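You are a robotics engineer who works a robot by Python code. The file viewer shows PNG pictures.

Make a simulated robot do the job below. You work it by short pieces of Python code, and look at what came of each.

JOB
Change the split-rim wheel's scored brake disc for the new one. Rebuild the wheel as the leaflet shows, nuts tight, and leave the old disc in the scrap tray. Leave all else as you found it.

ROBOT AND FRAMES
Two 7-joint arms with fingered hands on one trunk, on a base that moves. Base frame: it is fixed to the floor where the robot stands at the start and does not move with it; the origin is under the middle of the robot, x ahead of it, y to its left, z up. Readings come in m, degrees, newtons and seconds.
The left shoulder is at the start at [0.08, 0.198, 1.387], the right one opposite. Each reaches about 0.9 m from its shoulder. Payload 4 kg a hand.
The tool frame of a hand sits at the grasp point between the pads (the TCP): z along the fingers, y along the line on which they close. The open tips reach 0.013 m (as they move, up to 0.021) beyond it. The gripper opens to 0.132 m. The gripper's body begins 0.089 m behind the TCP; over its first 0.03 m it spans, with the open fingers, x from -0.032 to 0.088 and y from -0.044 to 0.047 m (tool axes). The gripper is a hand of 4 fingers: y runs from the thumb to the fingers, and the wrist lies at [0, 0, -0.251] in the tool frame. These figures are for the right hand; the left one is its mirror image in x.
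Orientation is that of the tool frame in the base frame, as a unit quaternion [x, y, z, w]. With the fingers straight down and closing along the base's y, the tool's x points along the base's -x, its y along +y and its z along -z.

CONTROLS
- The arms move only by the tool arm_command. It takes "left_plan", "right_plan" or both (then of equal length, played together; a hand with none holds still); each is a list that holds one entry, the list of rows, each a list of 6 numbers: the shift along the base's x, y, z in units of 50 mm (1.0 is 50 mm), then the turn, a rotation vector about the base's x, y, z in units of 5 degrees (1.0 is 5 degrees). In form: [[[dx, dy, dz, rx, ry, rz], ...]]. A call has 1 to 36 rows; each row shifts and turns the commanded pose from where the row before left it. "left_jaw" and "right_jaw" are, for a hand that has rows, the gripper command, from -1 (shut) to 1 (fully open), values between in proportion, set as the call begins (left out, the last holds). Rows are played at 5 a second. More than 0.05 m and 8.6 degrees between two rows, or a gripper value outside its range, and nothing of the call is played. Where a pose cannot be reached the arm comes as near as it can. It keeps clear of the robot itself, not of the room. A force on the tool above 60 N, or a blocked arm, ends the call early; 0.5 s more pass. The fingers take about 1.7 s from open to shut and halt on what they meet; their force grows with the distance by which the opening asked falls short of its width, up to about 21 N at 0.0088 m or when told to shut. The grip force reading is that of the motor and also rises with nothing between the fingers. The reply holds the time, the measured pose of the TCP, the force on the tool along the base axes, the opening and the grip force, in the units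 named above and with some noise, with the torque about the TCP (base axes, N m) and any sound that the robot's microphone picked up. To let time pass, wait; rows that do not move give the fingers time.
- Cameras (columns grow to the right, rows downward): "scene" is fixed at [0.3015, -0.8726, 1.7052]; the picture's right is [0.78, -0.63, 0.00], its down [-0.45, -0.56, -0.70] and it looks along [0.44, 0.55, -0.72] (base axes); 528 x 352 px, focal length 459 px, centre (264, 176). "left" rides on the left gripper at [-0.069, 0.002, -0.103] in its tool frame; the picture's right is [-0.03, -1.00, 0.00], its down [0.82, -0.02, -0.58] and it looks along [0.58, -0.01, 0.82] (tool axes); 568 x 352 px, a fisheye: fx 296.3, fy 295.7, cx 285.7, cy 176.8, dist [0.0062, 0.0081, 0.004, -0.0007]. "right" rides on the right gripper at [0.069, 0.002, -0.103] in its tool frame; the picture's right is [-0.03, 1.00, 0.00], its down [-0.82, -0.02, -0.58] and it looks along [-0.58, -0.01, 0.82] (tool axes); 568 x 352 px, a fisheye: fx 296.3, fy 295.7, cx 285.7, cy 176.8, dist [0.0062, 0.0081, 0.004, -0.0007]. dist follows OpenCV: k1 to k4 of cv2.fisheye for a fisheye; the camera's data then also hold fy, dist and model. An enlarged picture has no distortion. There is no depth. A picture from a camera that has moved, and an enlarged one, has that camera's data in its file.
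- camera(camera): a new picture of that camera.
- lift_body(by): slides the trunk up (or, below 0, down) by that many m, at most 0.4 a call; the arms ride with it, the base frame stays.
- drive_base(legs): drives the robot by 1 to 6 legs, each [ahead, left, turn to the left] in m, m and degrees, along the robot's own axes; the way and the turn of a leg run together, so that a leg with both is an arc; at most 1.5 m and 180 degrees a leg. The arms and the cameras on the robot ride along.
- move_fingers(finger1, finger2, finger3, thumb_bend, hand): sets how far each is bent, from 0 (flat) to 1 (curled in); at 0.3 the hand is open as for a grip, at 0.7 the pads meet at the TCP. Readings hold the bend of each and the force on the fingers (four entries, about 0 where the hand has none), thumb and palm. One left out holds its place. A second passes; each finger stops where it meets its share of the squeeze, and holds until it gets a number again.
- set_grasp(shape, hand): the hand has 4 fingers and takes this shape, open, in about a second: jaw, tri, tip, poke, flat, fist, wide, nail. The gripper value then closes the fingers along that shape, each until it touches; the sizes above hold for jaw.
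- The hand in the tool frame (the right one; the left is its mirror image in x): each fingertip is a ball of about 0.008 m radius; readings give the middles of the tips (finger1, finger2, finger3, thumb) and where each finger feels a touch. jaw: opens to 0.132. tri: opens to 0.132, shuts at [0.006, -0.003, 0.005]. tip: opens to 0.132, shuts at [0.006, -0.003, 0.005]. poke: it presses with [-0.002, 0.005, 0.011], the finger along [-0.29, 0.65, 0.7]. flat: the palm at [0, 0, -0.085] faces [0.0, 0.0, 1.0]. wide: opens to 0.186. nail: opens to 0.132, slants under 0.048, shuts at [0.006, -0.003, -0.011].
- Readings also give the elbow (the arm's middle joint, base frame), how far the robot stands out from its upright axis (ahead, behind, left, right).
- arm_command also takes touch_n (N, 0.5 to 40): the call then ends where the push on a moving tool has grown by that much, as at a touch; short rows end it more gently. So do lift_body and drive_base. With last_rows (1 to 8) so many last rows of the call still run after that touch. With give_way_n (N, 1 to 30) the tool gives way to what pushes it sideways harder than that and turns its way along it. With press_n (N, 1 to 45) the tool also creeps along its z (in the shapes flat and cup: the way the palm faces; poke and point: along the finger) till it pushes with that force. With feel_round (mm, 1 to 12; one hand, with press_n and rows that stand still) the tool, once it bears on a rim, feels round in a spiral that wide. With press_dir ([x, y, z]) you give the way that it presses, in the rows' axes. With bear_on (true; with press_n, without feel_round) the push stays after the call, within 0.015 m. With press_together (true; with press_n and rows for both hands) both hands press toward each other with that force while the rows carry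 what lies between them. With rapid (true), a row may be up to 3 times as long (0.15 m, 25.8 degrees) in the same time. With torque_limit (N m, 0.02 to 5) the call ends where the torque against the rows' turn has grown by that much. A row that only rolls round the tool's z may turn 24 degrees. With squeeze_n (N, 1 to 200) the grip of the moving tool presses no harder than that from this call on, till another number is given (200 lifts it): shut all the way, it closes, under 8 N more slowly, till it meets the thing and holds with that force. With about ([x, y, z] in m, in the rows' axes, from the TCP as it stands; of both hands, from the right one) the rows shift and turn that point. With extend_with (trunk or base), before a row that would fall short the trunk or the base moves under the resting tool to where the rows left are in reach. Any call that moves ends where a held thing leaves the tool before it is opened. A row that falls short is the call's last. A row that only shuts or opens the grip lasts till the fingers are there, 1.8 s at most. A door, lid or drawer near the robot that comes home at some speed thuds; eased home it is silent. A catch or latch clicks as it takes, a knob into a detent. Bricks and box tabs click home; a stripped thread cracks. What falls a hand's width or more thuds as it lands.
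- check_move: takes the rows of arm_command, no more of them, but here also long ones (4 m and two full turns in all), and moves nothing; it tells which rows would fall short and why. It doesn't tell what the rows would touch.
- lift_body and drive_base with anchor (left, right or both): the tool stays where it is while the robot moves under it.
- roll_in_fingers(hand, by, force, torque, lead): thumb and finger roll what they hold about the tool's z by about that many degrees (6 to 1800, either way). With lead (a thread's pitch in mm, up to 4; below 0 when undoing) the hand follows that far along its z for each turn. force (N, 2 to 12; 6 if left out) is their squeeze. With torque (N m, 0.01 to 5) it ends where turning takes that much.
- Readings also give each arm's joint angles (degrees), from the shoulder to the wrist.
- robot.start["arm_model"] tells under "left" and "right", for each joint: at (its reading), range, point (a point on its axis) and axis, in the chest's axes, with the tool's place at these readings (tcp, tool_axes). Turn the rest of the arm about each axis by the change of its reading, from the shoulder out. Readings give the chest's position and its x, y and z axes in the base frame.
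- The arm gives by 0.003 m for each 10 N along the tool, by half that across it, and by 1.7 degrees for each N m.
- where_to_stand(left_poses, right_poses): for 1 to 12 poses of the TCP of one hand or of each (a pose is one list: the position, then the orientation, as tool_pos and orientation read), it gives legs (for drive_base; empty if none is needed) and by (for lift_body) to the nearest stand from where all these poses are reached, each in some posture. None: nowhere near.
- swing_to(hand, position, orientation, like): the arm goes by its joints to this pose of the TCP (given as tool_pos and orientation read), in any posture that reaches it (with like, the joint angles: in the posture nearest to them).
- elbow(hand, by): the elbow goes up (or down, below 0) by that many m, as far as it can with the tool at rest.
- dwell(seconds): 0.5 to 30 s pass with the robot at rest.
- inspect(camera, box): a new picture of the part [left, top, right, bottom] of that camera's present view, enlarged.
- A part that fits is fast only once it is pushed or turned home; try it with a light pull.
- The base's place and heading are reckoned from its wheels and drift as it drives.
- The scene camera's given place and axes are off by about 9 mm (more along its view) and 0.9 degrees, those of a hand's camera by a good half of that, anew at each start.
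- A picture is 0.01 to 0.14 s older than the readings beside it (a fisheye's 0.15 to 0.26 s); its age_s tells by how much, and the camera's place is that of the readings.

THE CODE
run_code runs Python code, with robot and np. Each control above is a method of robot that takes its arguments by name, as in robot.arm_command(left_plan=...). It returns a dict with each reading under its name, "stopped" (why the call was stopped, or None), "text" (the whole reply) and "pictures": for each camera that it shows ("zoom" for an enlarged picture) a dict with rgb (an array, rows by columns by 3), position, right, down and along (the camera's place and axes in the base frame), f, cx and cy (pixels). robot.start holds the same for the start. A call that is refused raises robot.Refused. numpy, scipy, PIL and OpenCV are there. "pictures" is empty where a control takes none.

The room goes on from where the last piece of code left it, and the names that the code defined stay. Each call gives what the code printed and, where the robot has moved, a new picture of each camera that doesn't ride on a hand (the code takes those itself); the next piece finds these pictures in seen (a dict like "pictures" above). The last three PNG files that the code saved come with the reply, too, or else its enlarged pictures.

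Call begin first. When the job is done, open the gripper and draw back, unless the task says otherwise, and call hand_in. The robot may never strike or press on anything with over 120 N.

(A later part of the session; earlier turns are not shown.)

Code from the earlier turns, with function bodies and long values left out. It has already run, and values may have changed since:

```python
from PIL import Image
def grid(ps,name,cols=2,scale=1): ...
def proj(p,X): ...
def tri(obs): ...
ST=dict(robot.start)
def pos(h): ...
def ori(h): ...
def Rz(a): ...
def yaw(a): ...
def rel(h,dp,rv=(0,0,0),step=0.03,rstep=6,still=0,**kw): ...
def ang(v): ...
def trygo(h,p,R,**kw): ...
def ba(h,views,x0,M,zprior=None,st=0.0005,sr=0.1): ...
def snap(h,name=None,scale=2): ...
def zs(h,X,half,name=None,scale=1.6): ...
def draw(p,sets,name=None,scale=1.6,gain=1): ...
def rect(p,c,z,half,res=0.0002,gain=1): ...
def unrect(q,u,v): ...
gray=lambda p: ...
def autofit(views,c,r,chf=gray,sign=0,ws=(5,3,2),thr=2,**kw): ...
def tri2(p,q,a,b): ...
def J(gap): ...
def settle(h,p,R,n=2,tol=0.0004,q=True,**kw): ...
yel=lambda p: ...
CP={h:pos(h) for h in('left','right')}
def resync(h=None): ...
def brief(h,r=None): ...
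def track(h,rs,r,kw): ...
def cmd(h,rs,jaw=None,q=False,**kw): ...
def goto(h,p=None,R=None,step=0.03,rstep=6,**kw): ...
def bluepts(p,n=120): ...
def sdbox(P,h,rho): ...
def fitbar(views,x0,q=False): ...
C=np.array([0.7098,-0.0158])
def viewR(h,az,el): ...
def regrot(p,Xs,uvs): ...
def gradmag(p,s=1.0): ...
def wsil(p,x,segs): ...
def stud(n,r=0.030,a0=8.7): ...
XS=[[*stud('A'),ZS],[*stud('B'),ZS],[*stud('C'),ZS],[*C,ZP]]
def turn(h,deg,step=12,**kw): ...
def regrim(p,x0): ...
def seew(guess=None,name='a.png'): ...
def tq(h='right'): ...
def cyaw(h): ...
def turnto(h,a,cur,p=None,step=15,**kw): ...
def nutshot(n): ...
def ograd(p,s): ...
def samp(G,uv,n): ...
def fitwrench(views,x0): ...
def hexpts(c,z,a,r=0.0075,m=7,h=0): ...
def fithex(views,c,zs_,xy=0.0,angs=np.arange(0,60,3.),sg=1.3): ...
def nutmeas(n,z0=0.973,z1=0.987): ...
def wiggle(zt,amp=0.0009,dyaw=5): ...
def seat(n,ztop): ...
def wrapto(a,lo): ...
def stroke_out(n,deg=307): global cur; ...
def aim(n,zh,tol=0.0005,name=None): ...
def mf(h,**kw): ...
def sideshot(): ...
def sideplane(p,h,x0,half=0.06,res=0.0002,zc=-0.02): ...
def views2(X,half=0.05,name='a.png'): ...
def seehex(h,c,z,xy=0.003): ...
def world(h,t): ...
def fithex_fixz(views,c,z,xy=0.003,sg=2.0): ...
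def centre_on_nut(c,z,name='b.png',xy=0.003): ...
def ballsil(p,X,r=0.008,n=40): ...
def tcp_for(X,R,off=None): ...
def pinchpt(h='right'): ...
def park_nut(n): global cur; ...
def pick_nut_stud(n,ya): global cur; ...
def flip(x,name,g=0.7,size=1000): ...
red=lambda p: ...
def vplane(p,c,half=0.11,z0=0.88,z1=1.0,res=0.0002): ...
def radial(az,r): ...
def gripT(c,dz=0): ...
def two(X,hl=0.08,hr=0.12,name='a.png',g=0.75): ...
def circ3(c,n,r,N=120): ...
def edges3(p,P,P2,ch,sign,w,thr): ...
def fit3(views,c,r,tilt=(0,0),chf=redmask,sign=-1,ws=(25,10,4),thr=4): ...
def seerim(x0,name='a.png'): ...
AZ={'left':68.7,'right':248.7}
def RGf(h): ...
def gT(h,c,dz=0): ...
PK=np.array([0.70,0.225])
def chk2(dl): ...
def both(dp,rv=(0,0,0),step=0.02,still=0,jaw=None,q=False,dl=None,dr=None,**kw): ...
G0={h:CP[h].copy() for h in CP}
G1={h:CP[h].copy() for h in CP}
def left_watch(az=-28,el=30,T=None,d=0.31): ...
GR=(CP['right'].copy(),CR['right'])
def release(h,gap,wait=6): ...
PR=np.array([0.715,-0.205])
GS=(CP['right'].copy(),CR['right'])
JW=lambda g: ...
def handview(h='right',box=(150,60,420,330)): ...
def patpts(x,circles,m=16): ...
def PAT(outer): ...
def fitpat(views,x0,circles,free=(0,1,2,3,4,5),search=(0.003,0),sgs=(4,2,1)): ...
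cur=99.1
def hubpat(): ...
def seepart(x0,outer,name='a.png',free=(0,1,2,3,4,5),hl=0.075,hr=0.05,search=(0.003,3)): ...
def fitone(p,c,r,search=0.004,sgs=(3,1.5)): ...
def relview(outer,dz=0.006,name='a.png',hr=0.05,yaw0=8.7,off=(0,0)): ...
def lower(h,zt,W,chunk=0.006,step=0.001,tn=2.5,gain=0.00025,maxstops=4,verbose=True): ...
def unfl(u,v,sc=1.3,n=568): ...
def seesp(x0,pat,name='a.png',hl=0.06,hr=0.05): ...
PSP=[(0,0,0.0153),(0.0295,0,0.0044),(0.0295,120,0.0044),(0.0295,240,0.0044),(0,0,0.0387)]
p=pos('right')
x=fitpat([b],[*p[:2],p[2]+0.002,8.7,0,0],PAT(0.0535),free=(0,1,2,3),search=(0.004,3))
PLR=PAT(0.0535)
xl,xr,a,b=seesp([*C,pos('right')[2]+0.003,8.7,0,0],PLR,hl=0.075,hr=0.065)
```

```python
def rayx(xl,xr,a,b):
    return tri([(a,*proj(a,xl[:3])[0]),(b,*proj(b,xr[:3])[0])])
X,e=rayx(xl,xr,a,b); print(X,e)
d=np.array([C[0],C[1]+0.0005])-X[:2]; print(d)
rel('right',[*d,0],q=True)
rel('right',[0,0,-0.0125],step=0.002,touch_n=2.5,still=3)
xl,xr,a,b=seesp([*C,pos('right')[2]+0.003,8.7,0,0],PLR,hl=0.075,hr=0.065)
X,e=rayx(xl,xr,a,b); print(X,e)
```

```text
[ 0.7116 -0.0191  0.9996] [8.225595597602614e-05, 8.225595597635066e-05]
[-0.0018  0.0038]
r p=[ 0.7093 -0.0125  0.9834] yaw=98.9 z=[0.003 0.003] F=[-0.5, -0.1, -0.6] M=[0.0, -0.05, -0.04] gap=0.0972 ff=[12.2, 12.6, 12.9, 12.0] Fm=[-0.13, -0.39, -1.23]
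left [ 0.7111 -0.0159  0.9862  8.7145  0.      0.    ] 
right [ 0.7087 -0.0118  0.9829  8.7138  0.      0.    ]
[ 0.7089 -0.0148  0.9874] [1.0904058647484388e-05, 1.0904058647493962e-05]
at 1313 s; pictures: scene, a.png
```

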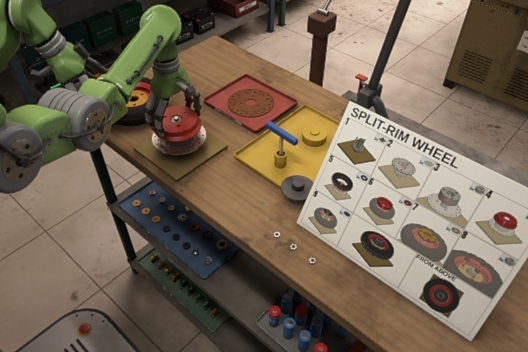

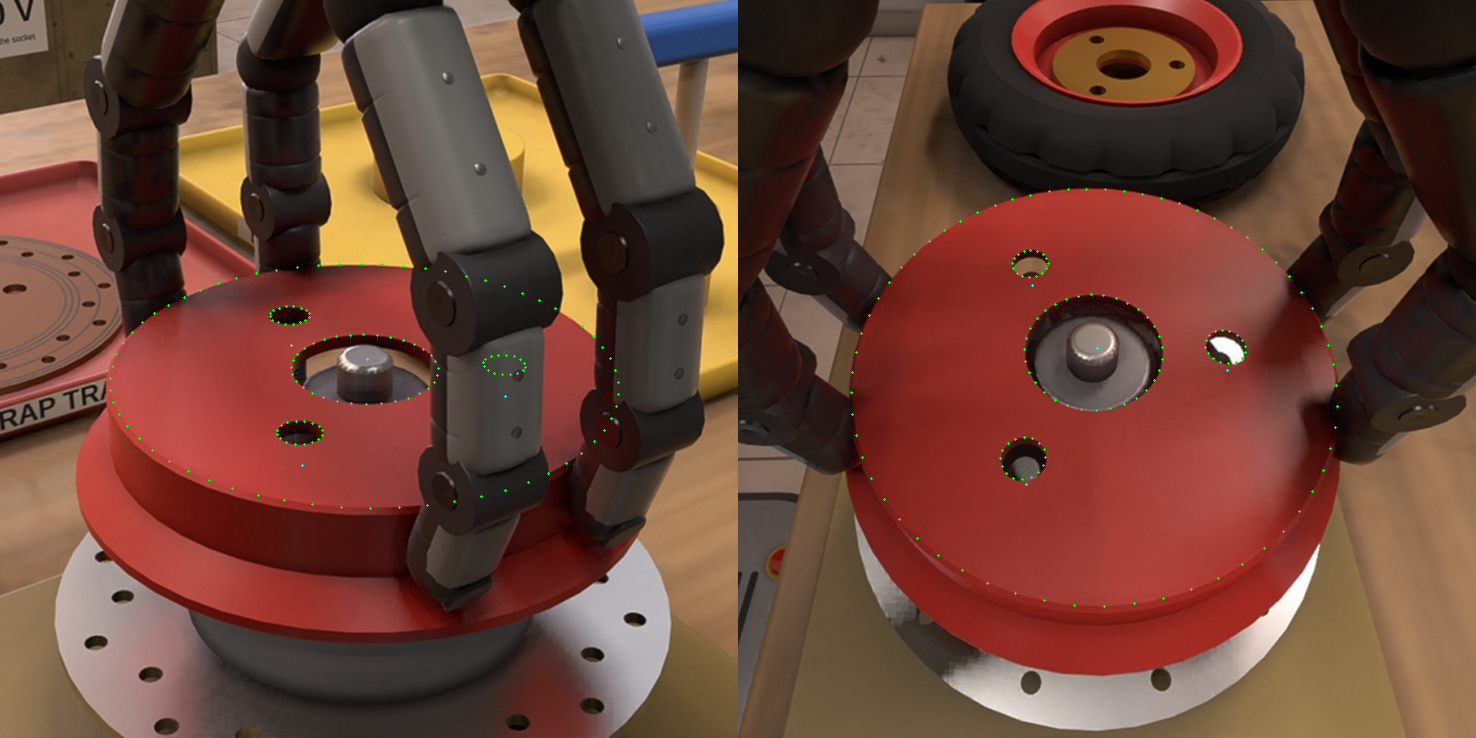

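```python
ok=lower('right',0.9565,1.4,maxstops=2); print(ok); brief('right',ST)
two([*C,0.96],0.085,0.075)
```

```text
z 0.9768 F [ 0.05  0.27 -1.3 ] M [-0.01, -0.01, 0.0] 
  z 0.972 F [ 0.02 -0.41 -1.05] M [0.03, 0.0, -0.04] 
  z 0.9651 F [ 0.1  -0.52 -1.24] M [0.01, -0.01, 0.0] 
  z 0.9578 F [ 0.27 -0.15 -1.13] M [0.02, -0.04, 0.01] 
r p=[ 0.7091 -0.0122  0.958 ] yaw=98.9 z=[0.003 0.003] F=[0.1, -0.3, -0.7] M=[0.02, 0.04, 0.03] gap=0.0972 ff=[12.2, 12.8, 13.3, 12.0] | stopped in row 3 (right hand): the force on the tool changed by as much as was asked
  z 0.9577 F [ 0.11 -0.24 -1.61] M [-0.05, -0.02, -0.03] stop
r p=[ 0.7092 -0.0119  0.9584] yaw=98.9 z=[0.003 0.003] F=[0.0, 0.6, -2.3] M=[-0.01, 0.02, 0.0] gap=0.097 ff=[12.6, 12.8, 13.2, 12.0] | stopped in row 2 (right hand): the force on the tool changed by as much as was asked
  z 0.9587 F [ 0.13 -0.01 -0.88] M [-0.02, -0.03, 0.01] stop
False
r p=[ 0.7081 -0.0115  0.9587] yaw=98.9 z=[0.003 0.003] F=[0.8, 0.8, -1.9] M=[-0.02, -0.03, 0.01] gap=0.097 ff=[12.6, 12.7, 13.5, 12.0] Fm=[0.13, -0.01, -0.88]
at 1325 s; pictures: scene, a.png
```

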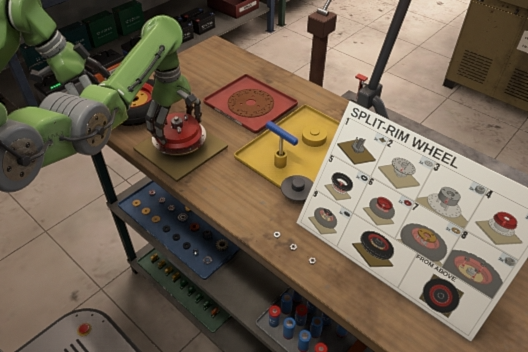

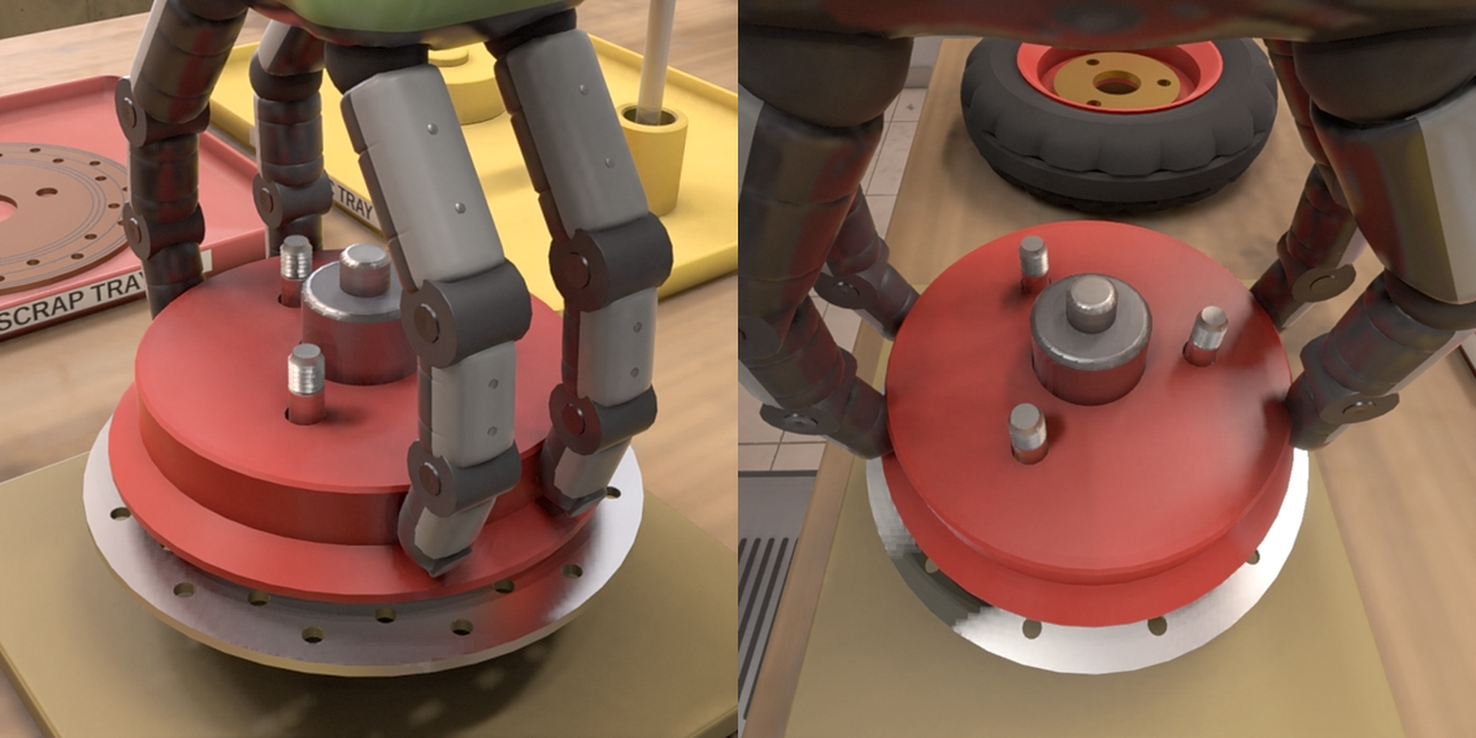

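```python
rel('right',[0,0,-0.0005],q=True)
release('right',0.118)
rel('right',[0,0,1.04-CP['right'][2]],step=0.01,q=True,still=2)
xl,xr,a,b=seesp([*C,0.9615,8.7,0,0],PLR,'a.png',hl=0.085,hr=0.085)
print(rayx(xl,xr,a,b))
print('G0',G0,'\nG1',G1,'\nGR',GR,'\nGS',GS,AZ,PK)
for h in('left','right'): print(h,gT(h,C),gT(h,PK,-0.055),RGf(h).apply([0,0,1]),RGf(h).apply([0,1,0]),RGf(h).apply([1,0,0]),ST[h+'_joints'] if h+'_joints' in ST else None, pos(h), ori(h).as_matrix().round(2).tolist())
print([k for k in ST if k.startswith('left')])
```

```text
left [ 0.7047 -0.0127  0.965   9.4156  0.      0.    ] 
right [ 0.7094 -0.0132  0.9593  8.8687  0.      0.    ]
(array([ 0.7093, -0.0146,  0.962 ]), [0.0003462128184502556, 0.00034621281845012916])
G0 {'left': array([0.736 , 0.0527, 0.973 ]), 'right': array([ 0.6832, -0.0839,  0.9726])} 
G1 {'left': array([0.7262, 0.2935, 0.919 ]), 'right': array([0.6734, 0.1569, 0.9156])} 
GR (array([ 0.7097, -0.0156,  0.9591]), Rotation.from_matrix(array([[ 0.1516, -0.9884, -0.0002],
                            [-0.9884, -0.1516, -0.0002],
                            [ 0.0002,  0.0002, -1.    ]]))) 
GS (array([ 0.7101, -0.0158,  0.953 ]), Rotation.from_matrix(array([[ 0.1513, -0.9885, -0.    ],
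                            [-0.9885, -0.1513,  0.0006],
                            [-0.0006, -0.    , -1.    ]]))) {'left': 68.7, 'right': 248.7} [0.7   0.225]
left [0.7363 0.0522 0.9728] [0.7265 0.293  0.9178] [-0.094  -0.2411 -0.9659] [-0.3509 -0.8999  0.2588] [ 0.9317 -0.3633  0.    ] None [0.5664 0.0608 1.0659] [[0.8, -0.46, 0.37], [-0.42, -0.89, -0.2], [0.43, 0.0, -0.91]]
right [ 0.6833 -0.0838  0.9728] [0.6735 0.157  0.9178] [ 0.094   0.2411 -0.9659] [0.3509 0.8999 0.2588] [-0.9317  0.3633  0.    ] None [ 0.7066 -0.0113  1.0417] [[0.16, -0.99, 0.0], [-0.99, -0.16, 0.0], [-0.0, -0.0, -1.0]]
['left_tool_pos', 'left_orientation', 'left_wrist_force', 'left_moment', 'left_finger_gap', 'left_grip_force', 'left_shape', 'left_bend', 'left_finger forces', 'left_fingertips', 'left_joint angles', 'left_elbow', 'left_mean force', "left joints allow a turn about the tool's z of", 'left_touch']
at 1330 s; pictures: scene, a.png
```

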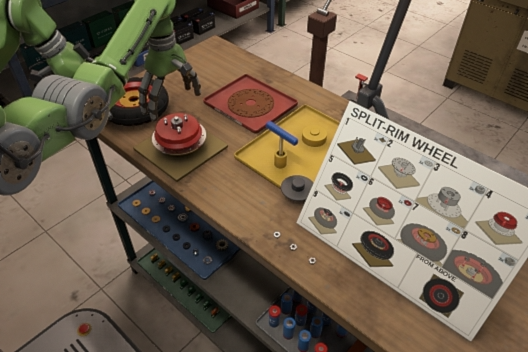

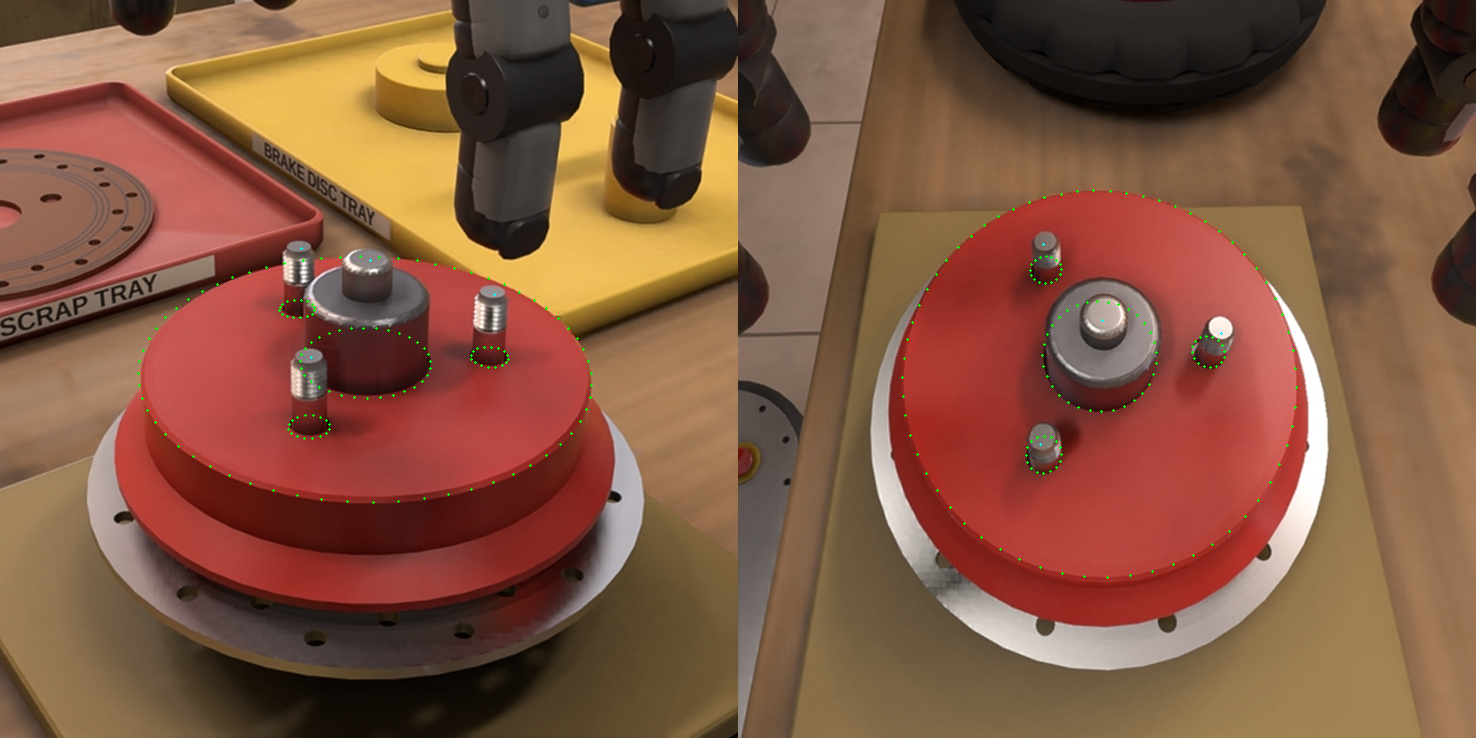

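```python
ok=trygo('left',gT('left',PK,0.08),RGf('left'),step=0.02,jaw=J(0.062),q=True,squeeze_n=200); print(ok)
goto('right',[0.69,-0.06,1.06],q=True,jaw=J(0.062),squeeze_n=200)
turnto('right',-21.3,cur,step=10,q=True); cur=-21.3
ok=trygo('right',gT('right',PK,0.08),RGf('right'),step=0.02,q=True); print(ok)
both([0,0,-0.06],step=0.012,still=3)
x=seerim([*PK,0.93,0,0])
```

```text
True
True
l p=[0.7289 0.2935 0.9943] yaw=159.0 z=[-0.088 -0.246] F=[0.6, -0.3, -0.3] M=[0.01, -0.02, 0.01] gap=0.0617 ff=[0.0, 0.0, 0.0, 0.0] Fm=[0.31, 0.17, -0.06]
r p=[0.6744 0.1563 0.9933] yaw=-21.4 z=[0.094 0.241] F=[0.1, -0.3, -0.3] M=[-0.01, 0.02, 0.01] gap=0.0626 ff=[0.0, 0.0, 0.0, 0.0] Fm=[0.05, -0.03, -0.07]
rim [0.702  0.2263 0.9301] tilt deg [0.26 1.27] 0.25 182
at 1345 s; pictures: scene, a.png
```

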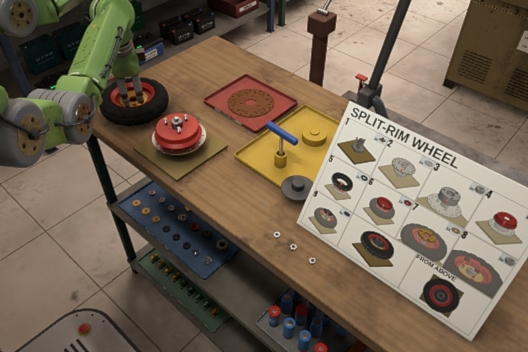

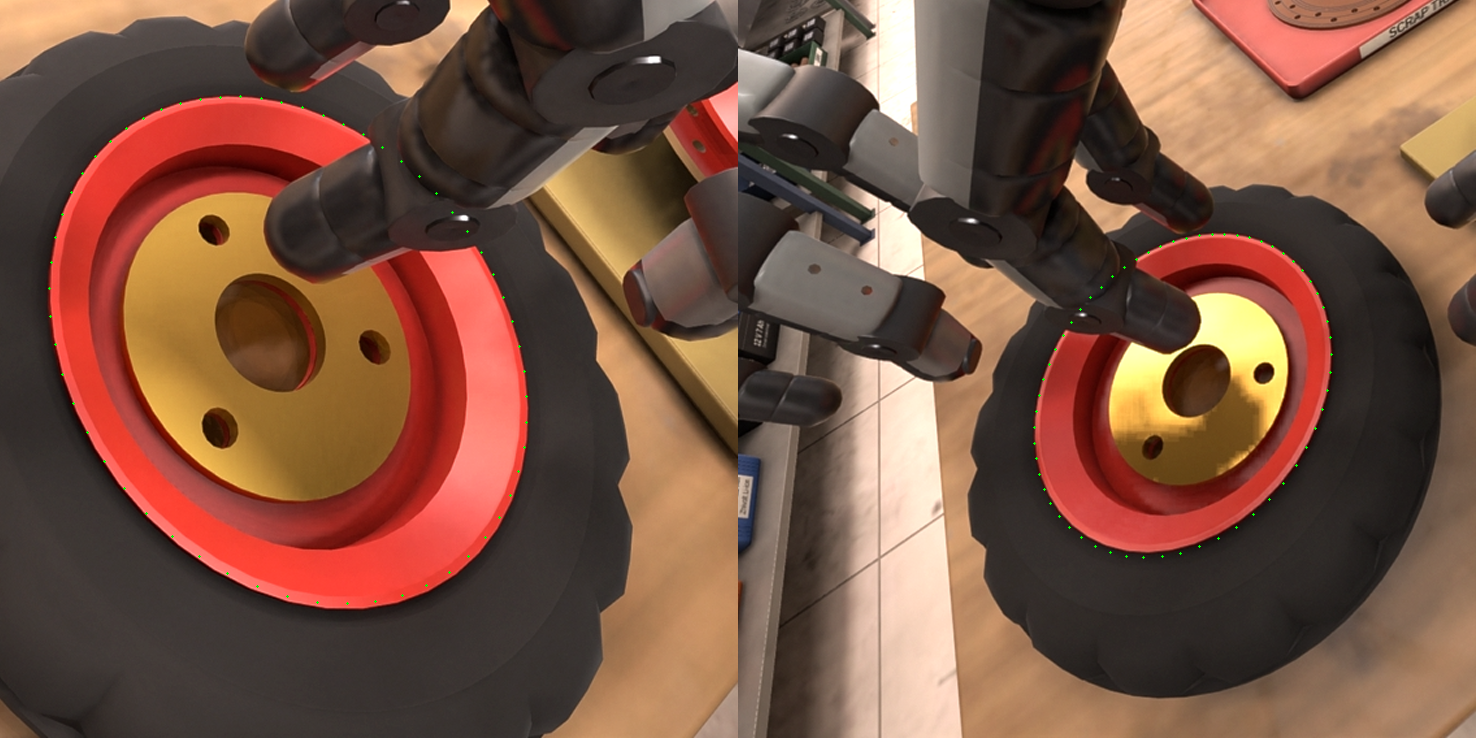

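```python
a=zs('left',[0.702,0.226,0.913],0.05); b=zs('right',[0.702,0.226,0.913],0.05)
PPL=PAT(0.04)
xl=fitpat([a],[0.702,0.226,0.913,8.7,0,0],PPL,free=(0,1,2,3),search=(0.003,3),sgs=(4,2,1))
xr=fitpat([b],[0.702,0.226,0.913,8.7,0,0],PPL,free=(0,1,2,3),search=(0.003,3),sgs=(4,2,1))
print(xl,xr,rayx(xl,xr,a,b))
def dn(x,d): y=x.copy(); y[2]-=d; return y
grid([{'rgb':draw(q,[patpts(xx,PPL)[0],patpts(dn(xx,0.004),PAT(0))[0],patpts(dn(xx,0.007),PAT(0))[0]],scale=1.5,gain=1.3)['rgb'][::-1,::-1]} for q,xx in((a,xl),(b,xr))],'a.png')
print(a['position'],b['position'])
```

```text
[0.7008 0.227  0.9159 6.9904 0.     0.    ] [0.7031 0.2258 0.913  7.2019 0.     0.    ] (array([0.7017, 0.2254, 0.9141]), [0.0006627691912917496, 0.0006627691912915769])
[0.6677 0.3434 1.1011] [0.5998 0.1604 1.1024]
at 1345 s; pictures: a.png
```

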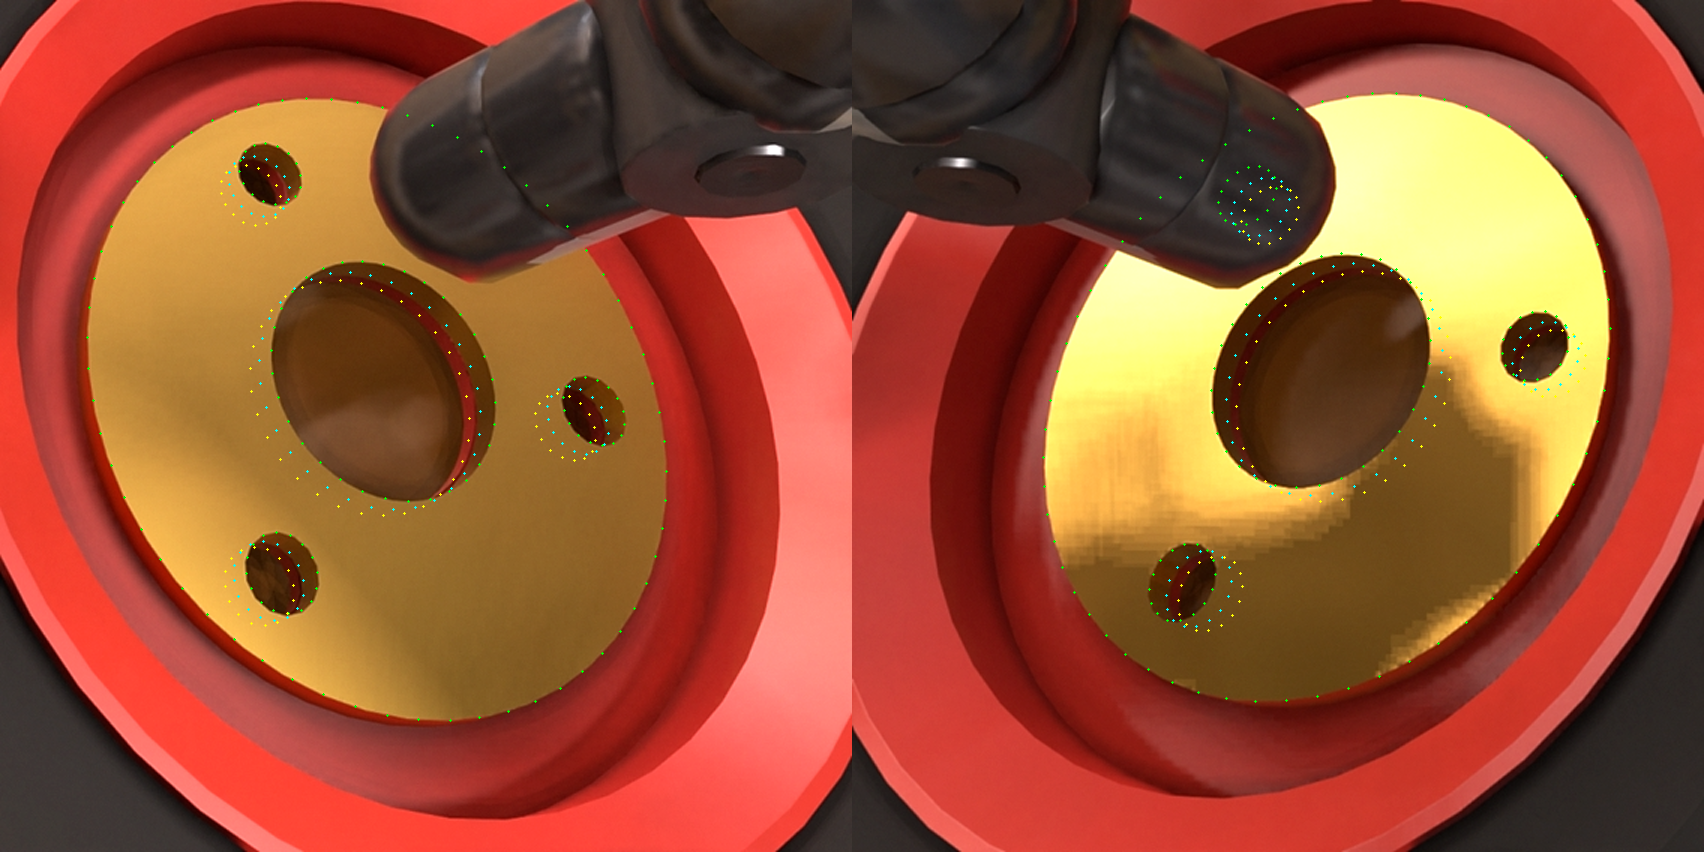

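```python
cK=np.array([0.7018,0.2258])
def both_to(c,dz,**kw):
    return both([0,0,0],dl=gT('left',c,dz)-CP['left'],dr=gT('right',c,dz)-CP['right'],**kw)
for h in('left','right'): goto(h,None,RGf(h),q=True)
both_to(cK,-0.02,step=0.01,still=2)
both_to(cK,-0.045,step=0.003,touch_n=2.5,still=2)
two([*cK,0.92],0.09,0.11)
```

```text
l p=[0.7297 0.2947 0.9542] yaw=158.8 z=[-0.102 -0.243] F=[1.1, -0.2, 0.5] M=[0.01, 0.03, -0.03] gap=0.0617 ff=[0.1, 0.0, 0.1, 0.1] Fm=[0.03, -0.19, -0.21]
r p=[0.6761 0.1576 0.9534] yaw=-21.4 z=[0.094 0.241] F=[0.1, 0.3, 0.4] M=[-0.01, 0.02, 0.01] gap=0.0626 ff=[0.0, 0.0, 0.1, 0.0] Fm=[0.86, 0.26, -0.05]
l p=[0.7301 0.2938 0.9274] yaw=158.8 z=[-0.102 -0.243] F=[-1.4, 0.6, -0.6] M=[-0.02, 0.03, -0.04] gap=0.0617 ff=[0.1, 0.0, 0.0, 0.0] Fm=[0.05, 0.11, -0.28]
r p=[0.6753 0.1582 0.9277] yaw=-21.4 z=[0.094 0.241] F=[0.1, 0.3, -1.1] M=[-0.01, 0.01, 0.02] gap=0.0626 ff=[0.0, 0.0, 0.0, 0.1] Fm=[-0.19, 0.03, 0.2]
at 1350 s; pictures: scene, a.png
```

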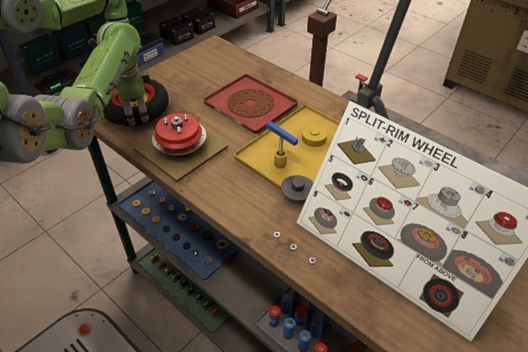

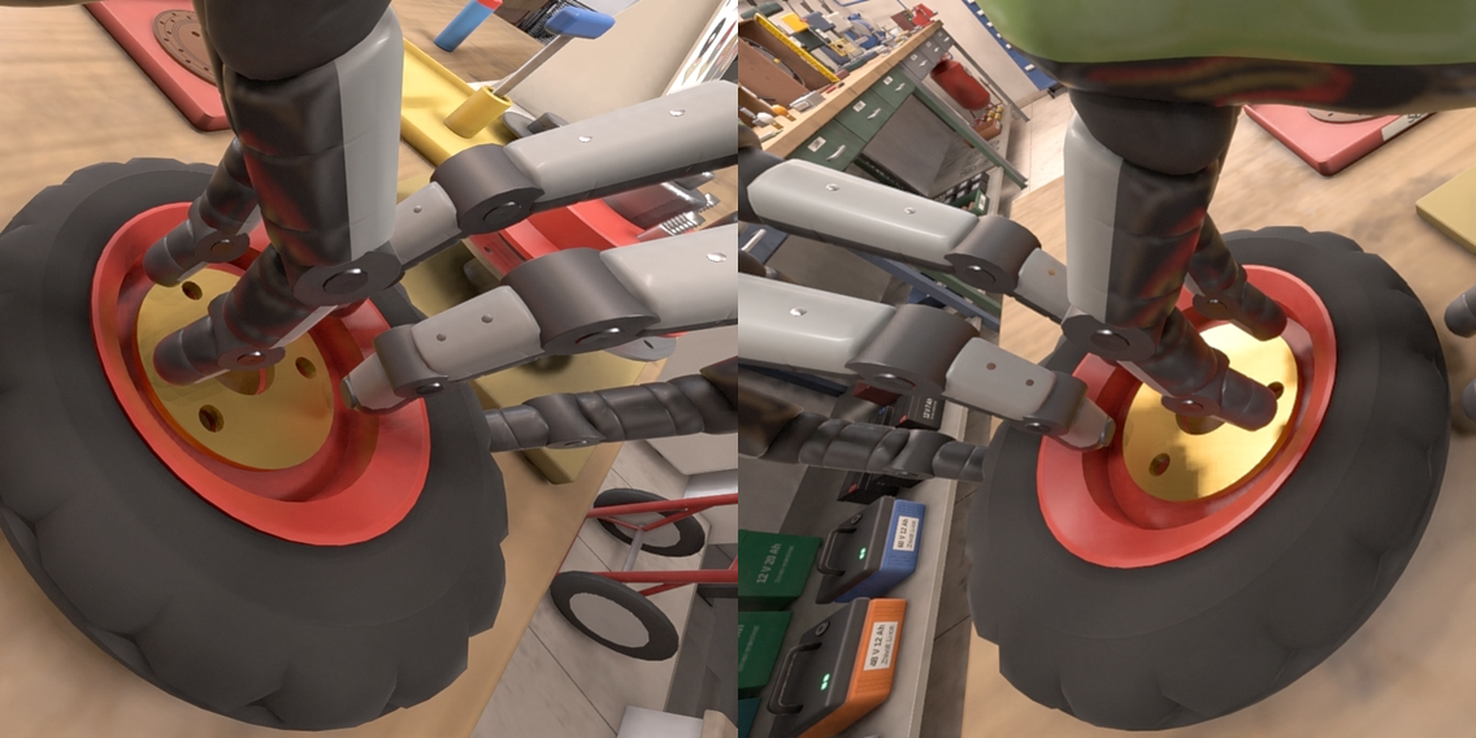

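```python
both([0,0,0],still=3,jaw=J(0.0575),q=True)
both_to(cK,-0.0505,step=0.002,touch_n=2.5,still=1)
both([0,0,0],still=3,jaw=J(0.054))
both_to(cK,-0.0548,step=0.001,touch_n=3,still=2)
two([*cK,0.92],0.07,0.07,'b.png')
```

```text
l p=[0.7287 0.2934 0.9243] yaw=158.8 z=[-0.102 -0.243] F=[0.1, 0.3, -0.3] M=[-0.02, 0.0, -0.02] gap=0.0568 ff=[0.1, 0.0, 0.0, 0.0]
r p=[0.6751 0.1581 0.9233] yaw=-21.5 z=[0.094 0.24 ] F=[0.2, 0.8, 0.2] M=[-0.02, 0.03, 0.02] gap=0.0574 ff=[0.0, 0.0, 0.1, 0.0]
l p=[0.7287 0.2934 0.9243] yaw=158.8 z=[-0.102 -0.243] F=[0.2, 0.8, 0.1] M=[-0.01, 0.03, -0.01] gap=0.0549 ff=[0.0, 0.0, 0.2, 0.4] Fm=[0.37, 0.88, -0.29]
r p=[0.6751 0.1581 0.9234] yaw=-21.4 z=[0.094 0.241] F=[-0.1, 0.2, 0.0] M=[-0.02, 0.01, 0.02] gap=0.0551 ff=[0.0, 0.0, 0.0, 0.1] Fm=[0.03, -0.36, -0.07]
l p=[0.7274 0.2942 0.92  ] yaw=158.8 z=[-0.102 -0.241] F=[-0.4, 1.0, 0.4] M=[0.04, 0.0, 0.05] gap=0.0542 ff=[0.0, 0.0, 0.2, 1.1] Fm=[-0.25, 1.43, 0.88]
r p=[0.6753 0.1581 0.9165] yaw=-21.4 z=[0.094 0.241] F=[-0.5, -0.4, 0.3] M=[0.01, -0.01, 0.01] gap=0.0549 ff=[0.0, 0.0, 0.1, 0.2] Fm=[0.15, 0.19, 0.07]
at 1355 s; pictures: scene, b.png
```

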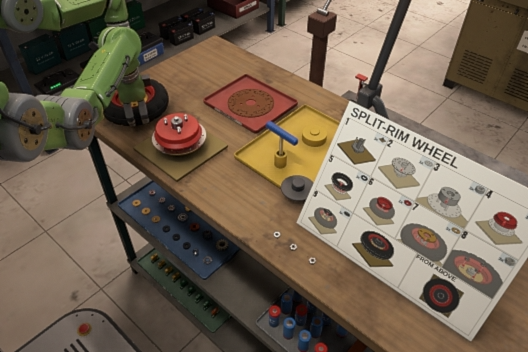

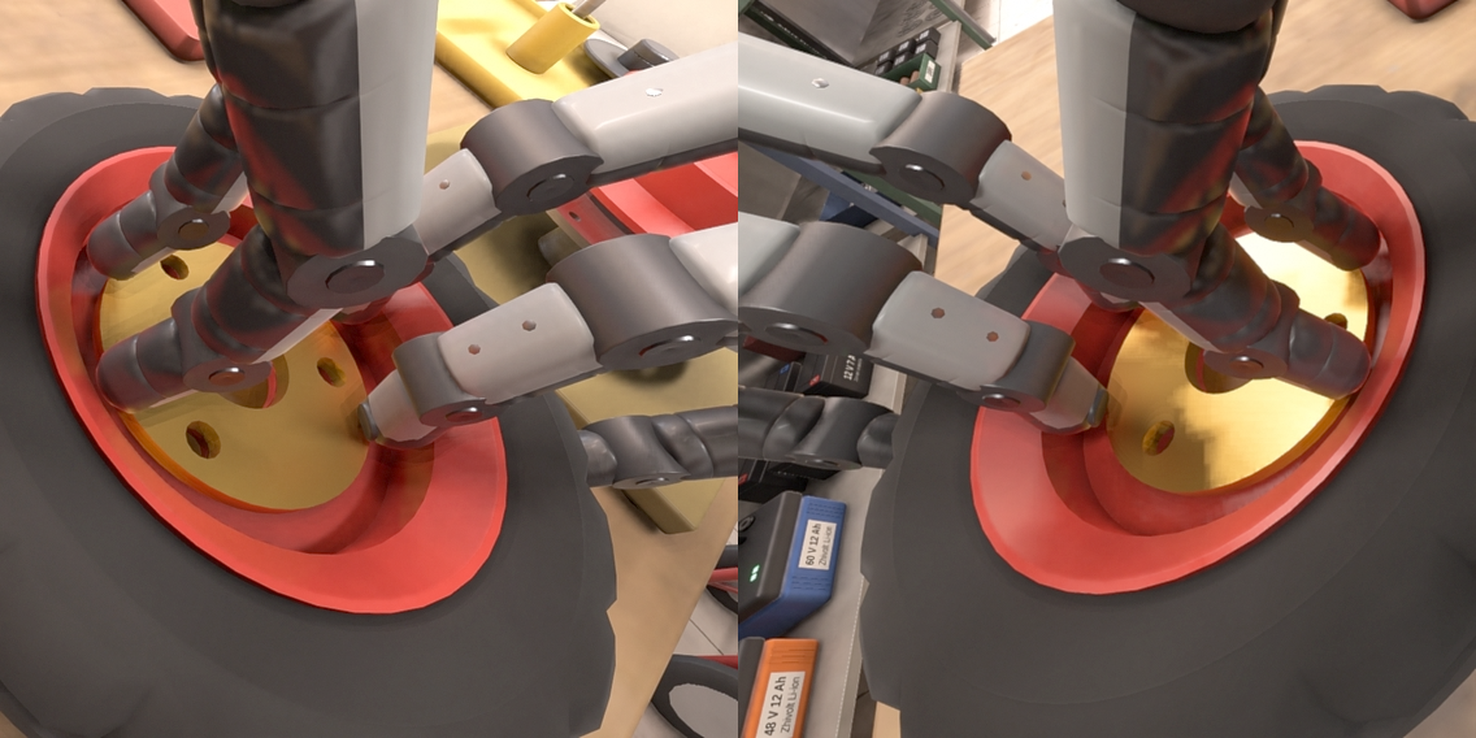

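```python
both([0,0,0],still=8,jaw=-1,squeeze_n=200)
both([0,0,0],still=2)
both([0,0,0.006],step=0.002,still=3)
both([0,0,0.014],step=0.003,still=3)
x=seerim([*cK,0.95,0,0])
```

```text
l p=[0.7275 0.2944 0.9196] yaw=158.5 z=[-0.097 -0.236] F=[1.1, 2.0, 0.3] M=[0.14, -0.05, -0.08] gap=0.0491 ff=[18.3, 19.2, 17.9, 18.8] Fm=[-0.86, 1.45, 0.6]
r p=[0.6754 0.1578 0.9162] yaw=-21.5 z=[0.091 0.235] F=[0.4, -1.1, 0.0] M=[-0.25, 0.07, 0.01] gap=0.0475 ff=[18.3, 18.6, 17.7, 18.8] Fm=[0.43, -0.49, 0.21]
l p=[0.7275 0.2944 0.9196] yaw=158.5 z=[-0.097 -0.236] F=[-0.8, 2.0, 0.9] M=[0.15, -0.1, -0.09] gap=0.0491 ff=[18.3, 19.0, 18.1, 18.6] Fm=[-1.55, 1.45, 0.04]
r p=[0.6754 0.1578 0.9162] yaw=-21.5 z=[0.091 0.235] F=[0.6, -0.8, 0.3] M=[-0.25, 0.11, 0.01] gap=0.0475 ff=[18.3, 18.5, 17.8, 18.8] Fm=[0.33, -0.82, -0.09]
l p=[0.7289 0.2941 0.9228] yaw=158.4 z=[-0.1   -0.239] F=[-1.2, 0.2, -3.3] M=[0.1, -0.06, -0.11] gap=0.0491 ff=[18.1, 19.2, 18.1, 18.1] Fm=[-1.31, -0.13, -3.46]
r p=[0.6755 0.1581 0.9207] yaw=-21.6 z=[0.093 0.233] F=[1.5, -0.6, -5.2] M=[-0.24, 0.09, -0.04] gap=0.0475 ff=[18.8, 18.5, 17.8, 18.3] Fm=[1.44, -0.2, -5.61]
l p=[0.7292 0.2951 0.9364] yaw=158.4 z=[-0.099 -0.241] F=[-1.4, 0.8, -2.1] M=[0.06, -0.06, -0.15] gap=0.0491 ff=[19.4, 19.4, 18.4, 19.0] Fm=[-1.05, 1.21, -2.52]
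r p=[0.6761 0.1569 0.9374] yaw=-21.6 z=[0.09  0.229] F=[1.2, -1.4, -7.4] M=[-0.37, 0.15, -0.1] gap=0.0475 ff=[19.5, 19.0, 18.4, 19.0] Fm=[1.02, -1.39, -6.04]
rim [0.7013 0.2274 0.9469] tilt deg [0.4  0.45] 0.03 110
at 1362 s; pictures: scene, a.png
```

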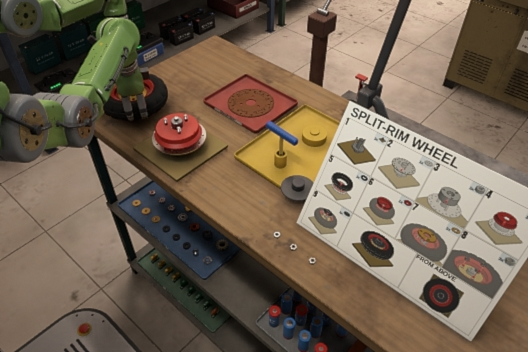

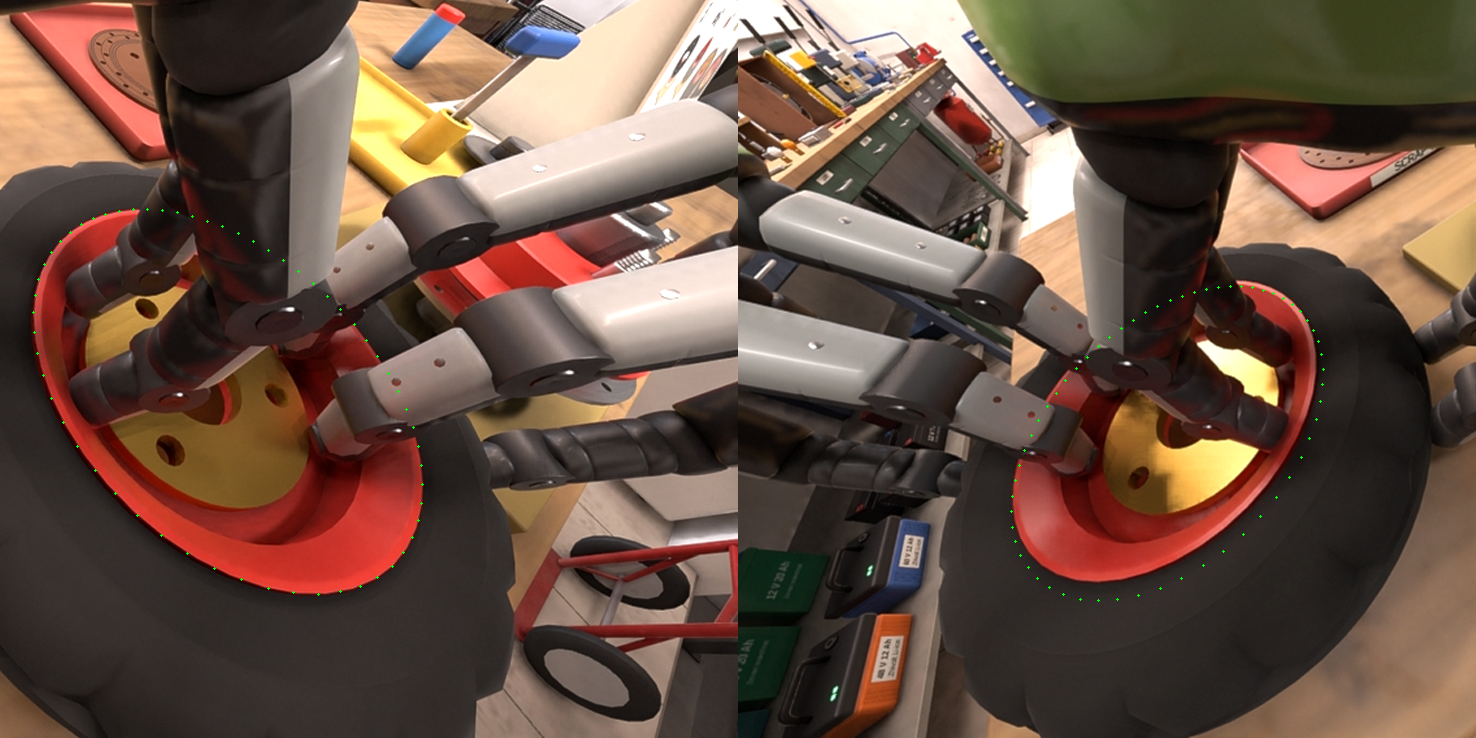

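```python
both([0,0,0],dl=[0,0,0.001],still=2,q=True)
both([0,0,1.038-CP['right'][2]],step=0.006,still=2)
def both_turn(deg,c,**kw):
    ds={h:np.r_[(Rz(deg).apply(np.r_[CP[h][:2]-c,0])[:2]+c)-CP[h][:2],0] for h in('left','right')}
    return both([0,0,0],[0,0,deg],dl=ds['left'],dr=ds['right'],**kw)
both_turn(1.5,cK,q=True)
CH=np.array([0.7095,-0.015])
assert ST['left_finger_gap']>0.045 and ST['right_finger_gap']>0.045
both([*(CH-cK),0],step=0.01,still=3)
two([*C,1.03],0.1,0.1)
```

```text
l p=[0.73   0.2948 1.0393] yaw=158.4 z=[-0.098 -0.24 ] F=[-0.7, -0.2, -2.1] M=[0.12, -0.09, -0.1] gap=0.0492 ff=[19.6, 19.4, 18.2, 20.1] Fm=[-1.2, 0.09, -2.65]
r p=[0.6753 0.1586 1.0388] yaw=-21.6 z=[0.089 0.234] F=[1.1, 1.1, -5.9] M=[-0.38, 0.17, -0.04] gap=0.0472 ff=[19.9, 20.3, 18.9, 18.7] Fm=[0.55, 0.05, -6.35]
l p=[0.7344 0.0543 1.0395] yaw=160.3 z=[-0.089 -0.246] F=[2.1, 1.5, -1.9] M=[0.16, -0.05, 0.03] gap=0.0494 ff=[17.4, 16.3, 19.4, 18.1] Fm=[0.81, 0.8, -2.18]
r p=[ 0.6853 -0.0846  1.0371] yaw=-19.9 z=[0.087 0.246] F=[-0.4, -1.4, -7.1] M=[-0.46, 0.16, 0.04] gap=0.0471 ff=[19.0, 20.7, 19.0, 20.9] Fm=[-1.08, -0.91, -6.63]
at 1374 s; pictures: scene, a.png
```

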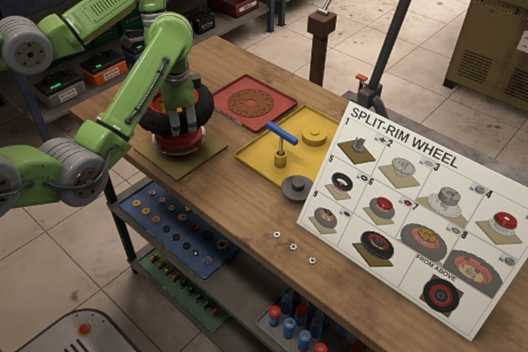

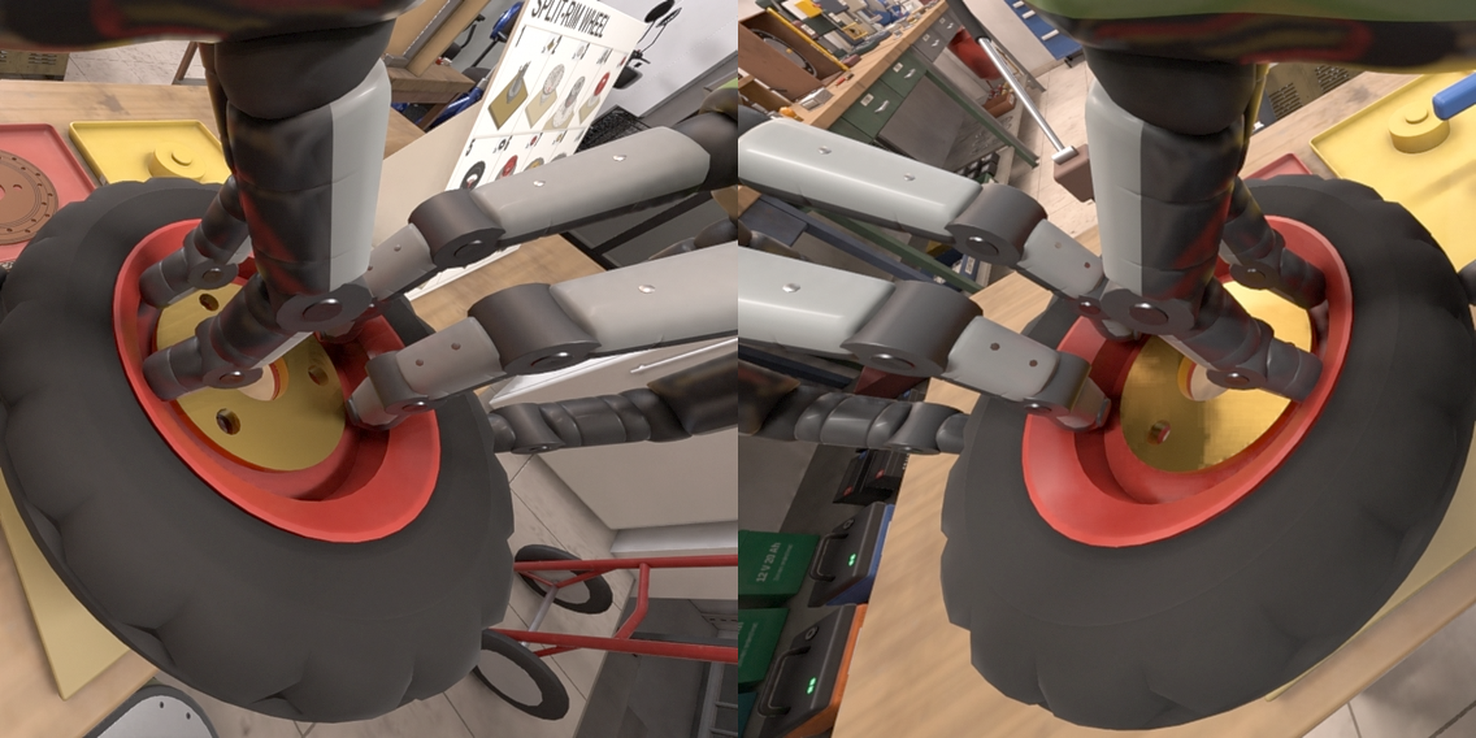

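```python
both([0,0,1.002-CP['right'][2]],step=0.004,touch_n=3,still=3)
def seeplate(zz,name='a.png',c=None):
    c=C if c is None else c
    x0=[*c,zz,8.7,0,0]
    a=zs('left',x0[:3],0.05); b=zs('right',x0[:3],0.05)
    xl=fitpat([a],x0,PPL,free=(0,1,2,3),search=(0.003,3),sgs=(4,2,1))
    xr=fitpat([b],x0,PPL,free=(0,1,2,3),search=(0.003,3),sgs=(4,2,1))
    X,e=rayx(xl,xr,a,b); print(xl,xr,X,e)
    grid([{'rgb':draw(q,[patpts(xx,PPL)[0],XS],scale=1.5,gain=1.3)['rgb'][::-1,::-1]} for q,xx in((a,xl),(b,xr))],name)
    return X,xl,xr,a,b
X,xl,xr,a,b=seeplate(0.9975)
```

```text
l p=[0.7336 0.0538 1.0291] yaw=160.1 z=[-0.091 -0.254] F=[0.9, 2.6, -0.5] M=[-0.14, 0.03, -0.02] gap=0.0486 ff=[16.1, 15.4, 17.5, 16.9] | stopped in row 5 (left hand): the force on the tool changed by as much as was asked
r p=[ 0.6859 -0.0859  1.0249] yaw=-19.9 z=[0.086 0.249] F=[-1.2, -1.4, -8.1] M=[-0.39, 0.14, -0.01] gap=0.0473 ff=[18.8, 20.2, 19.4, 20.2] | stopped in row 5 (left hand): the force on the tool changed by as much as was asked
[ 0.71   -0.0186  0.9974  8.542   0.      0.    ] [ 0.71   -0.0181  1.0033  7.1724  0.      0.    ] [ 0.7104 -0.0168  1.0007] [0.001335503994087425, 0.0013355039940875111]
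at 1375 s; pictures: scene, a.png
```

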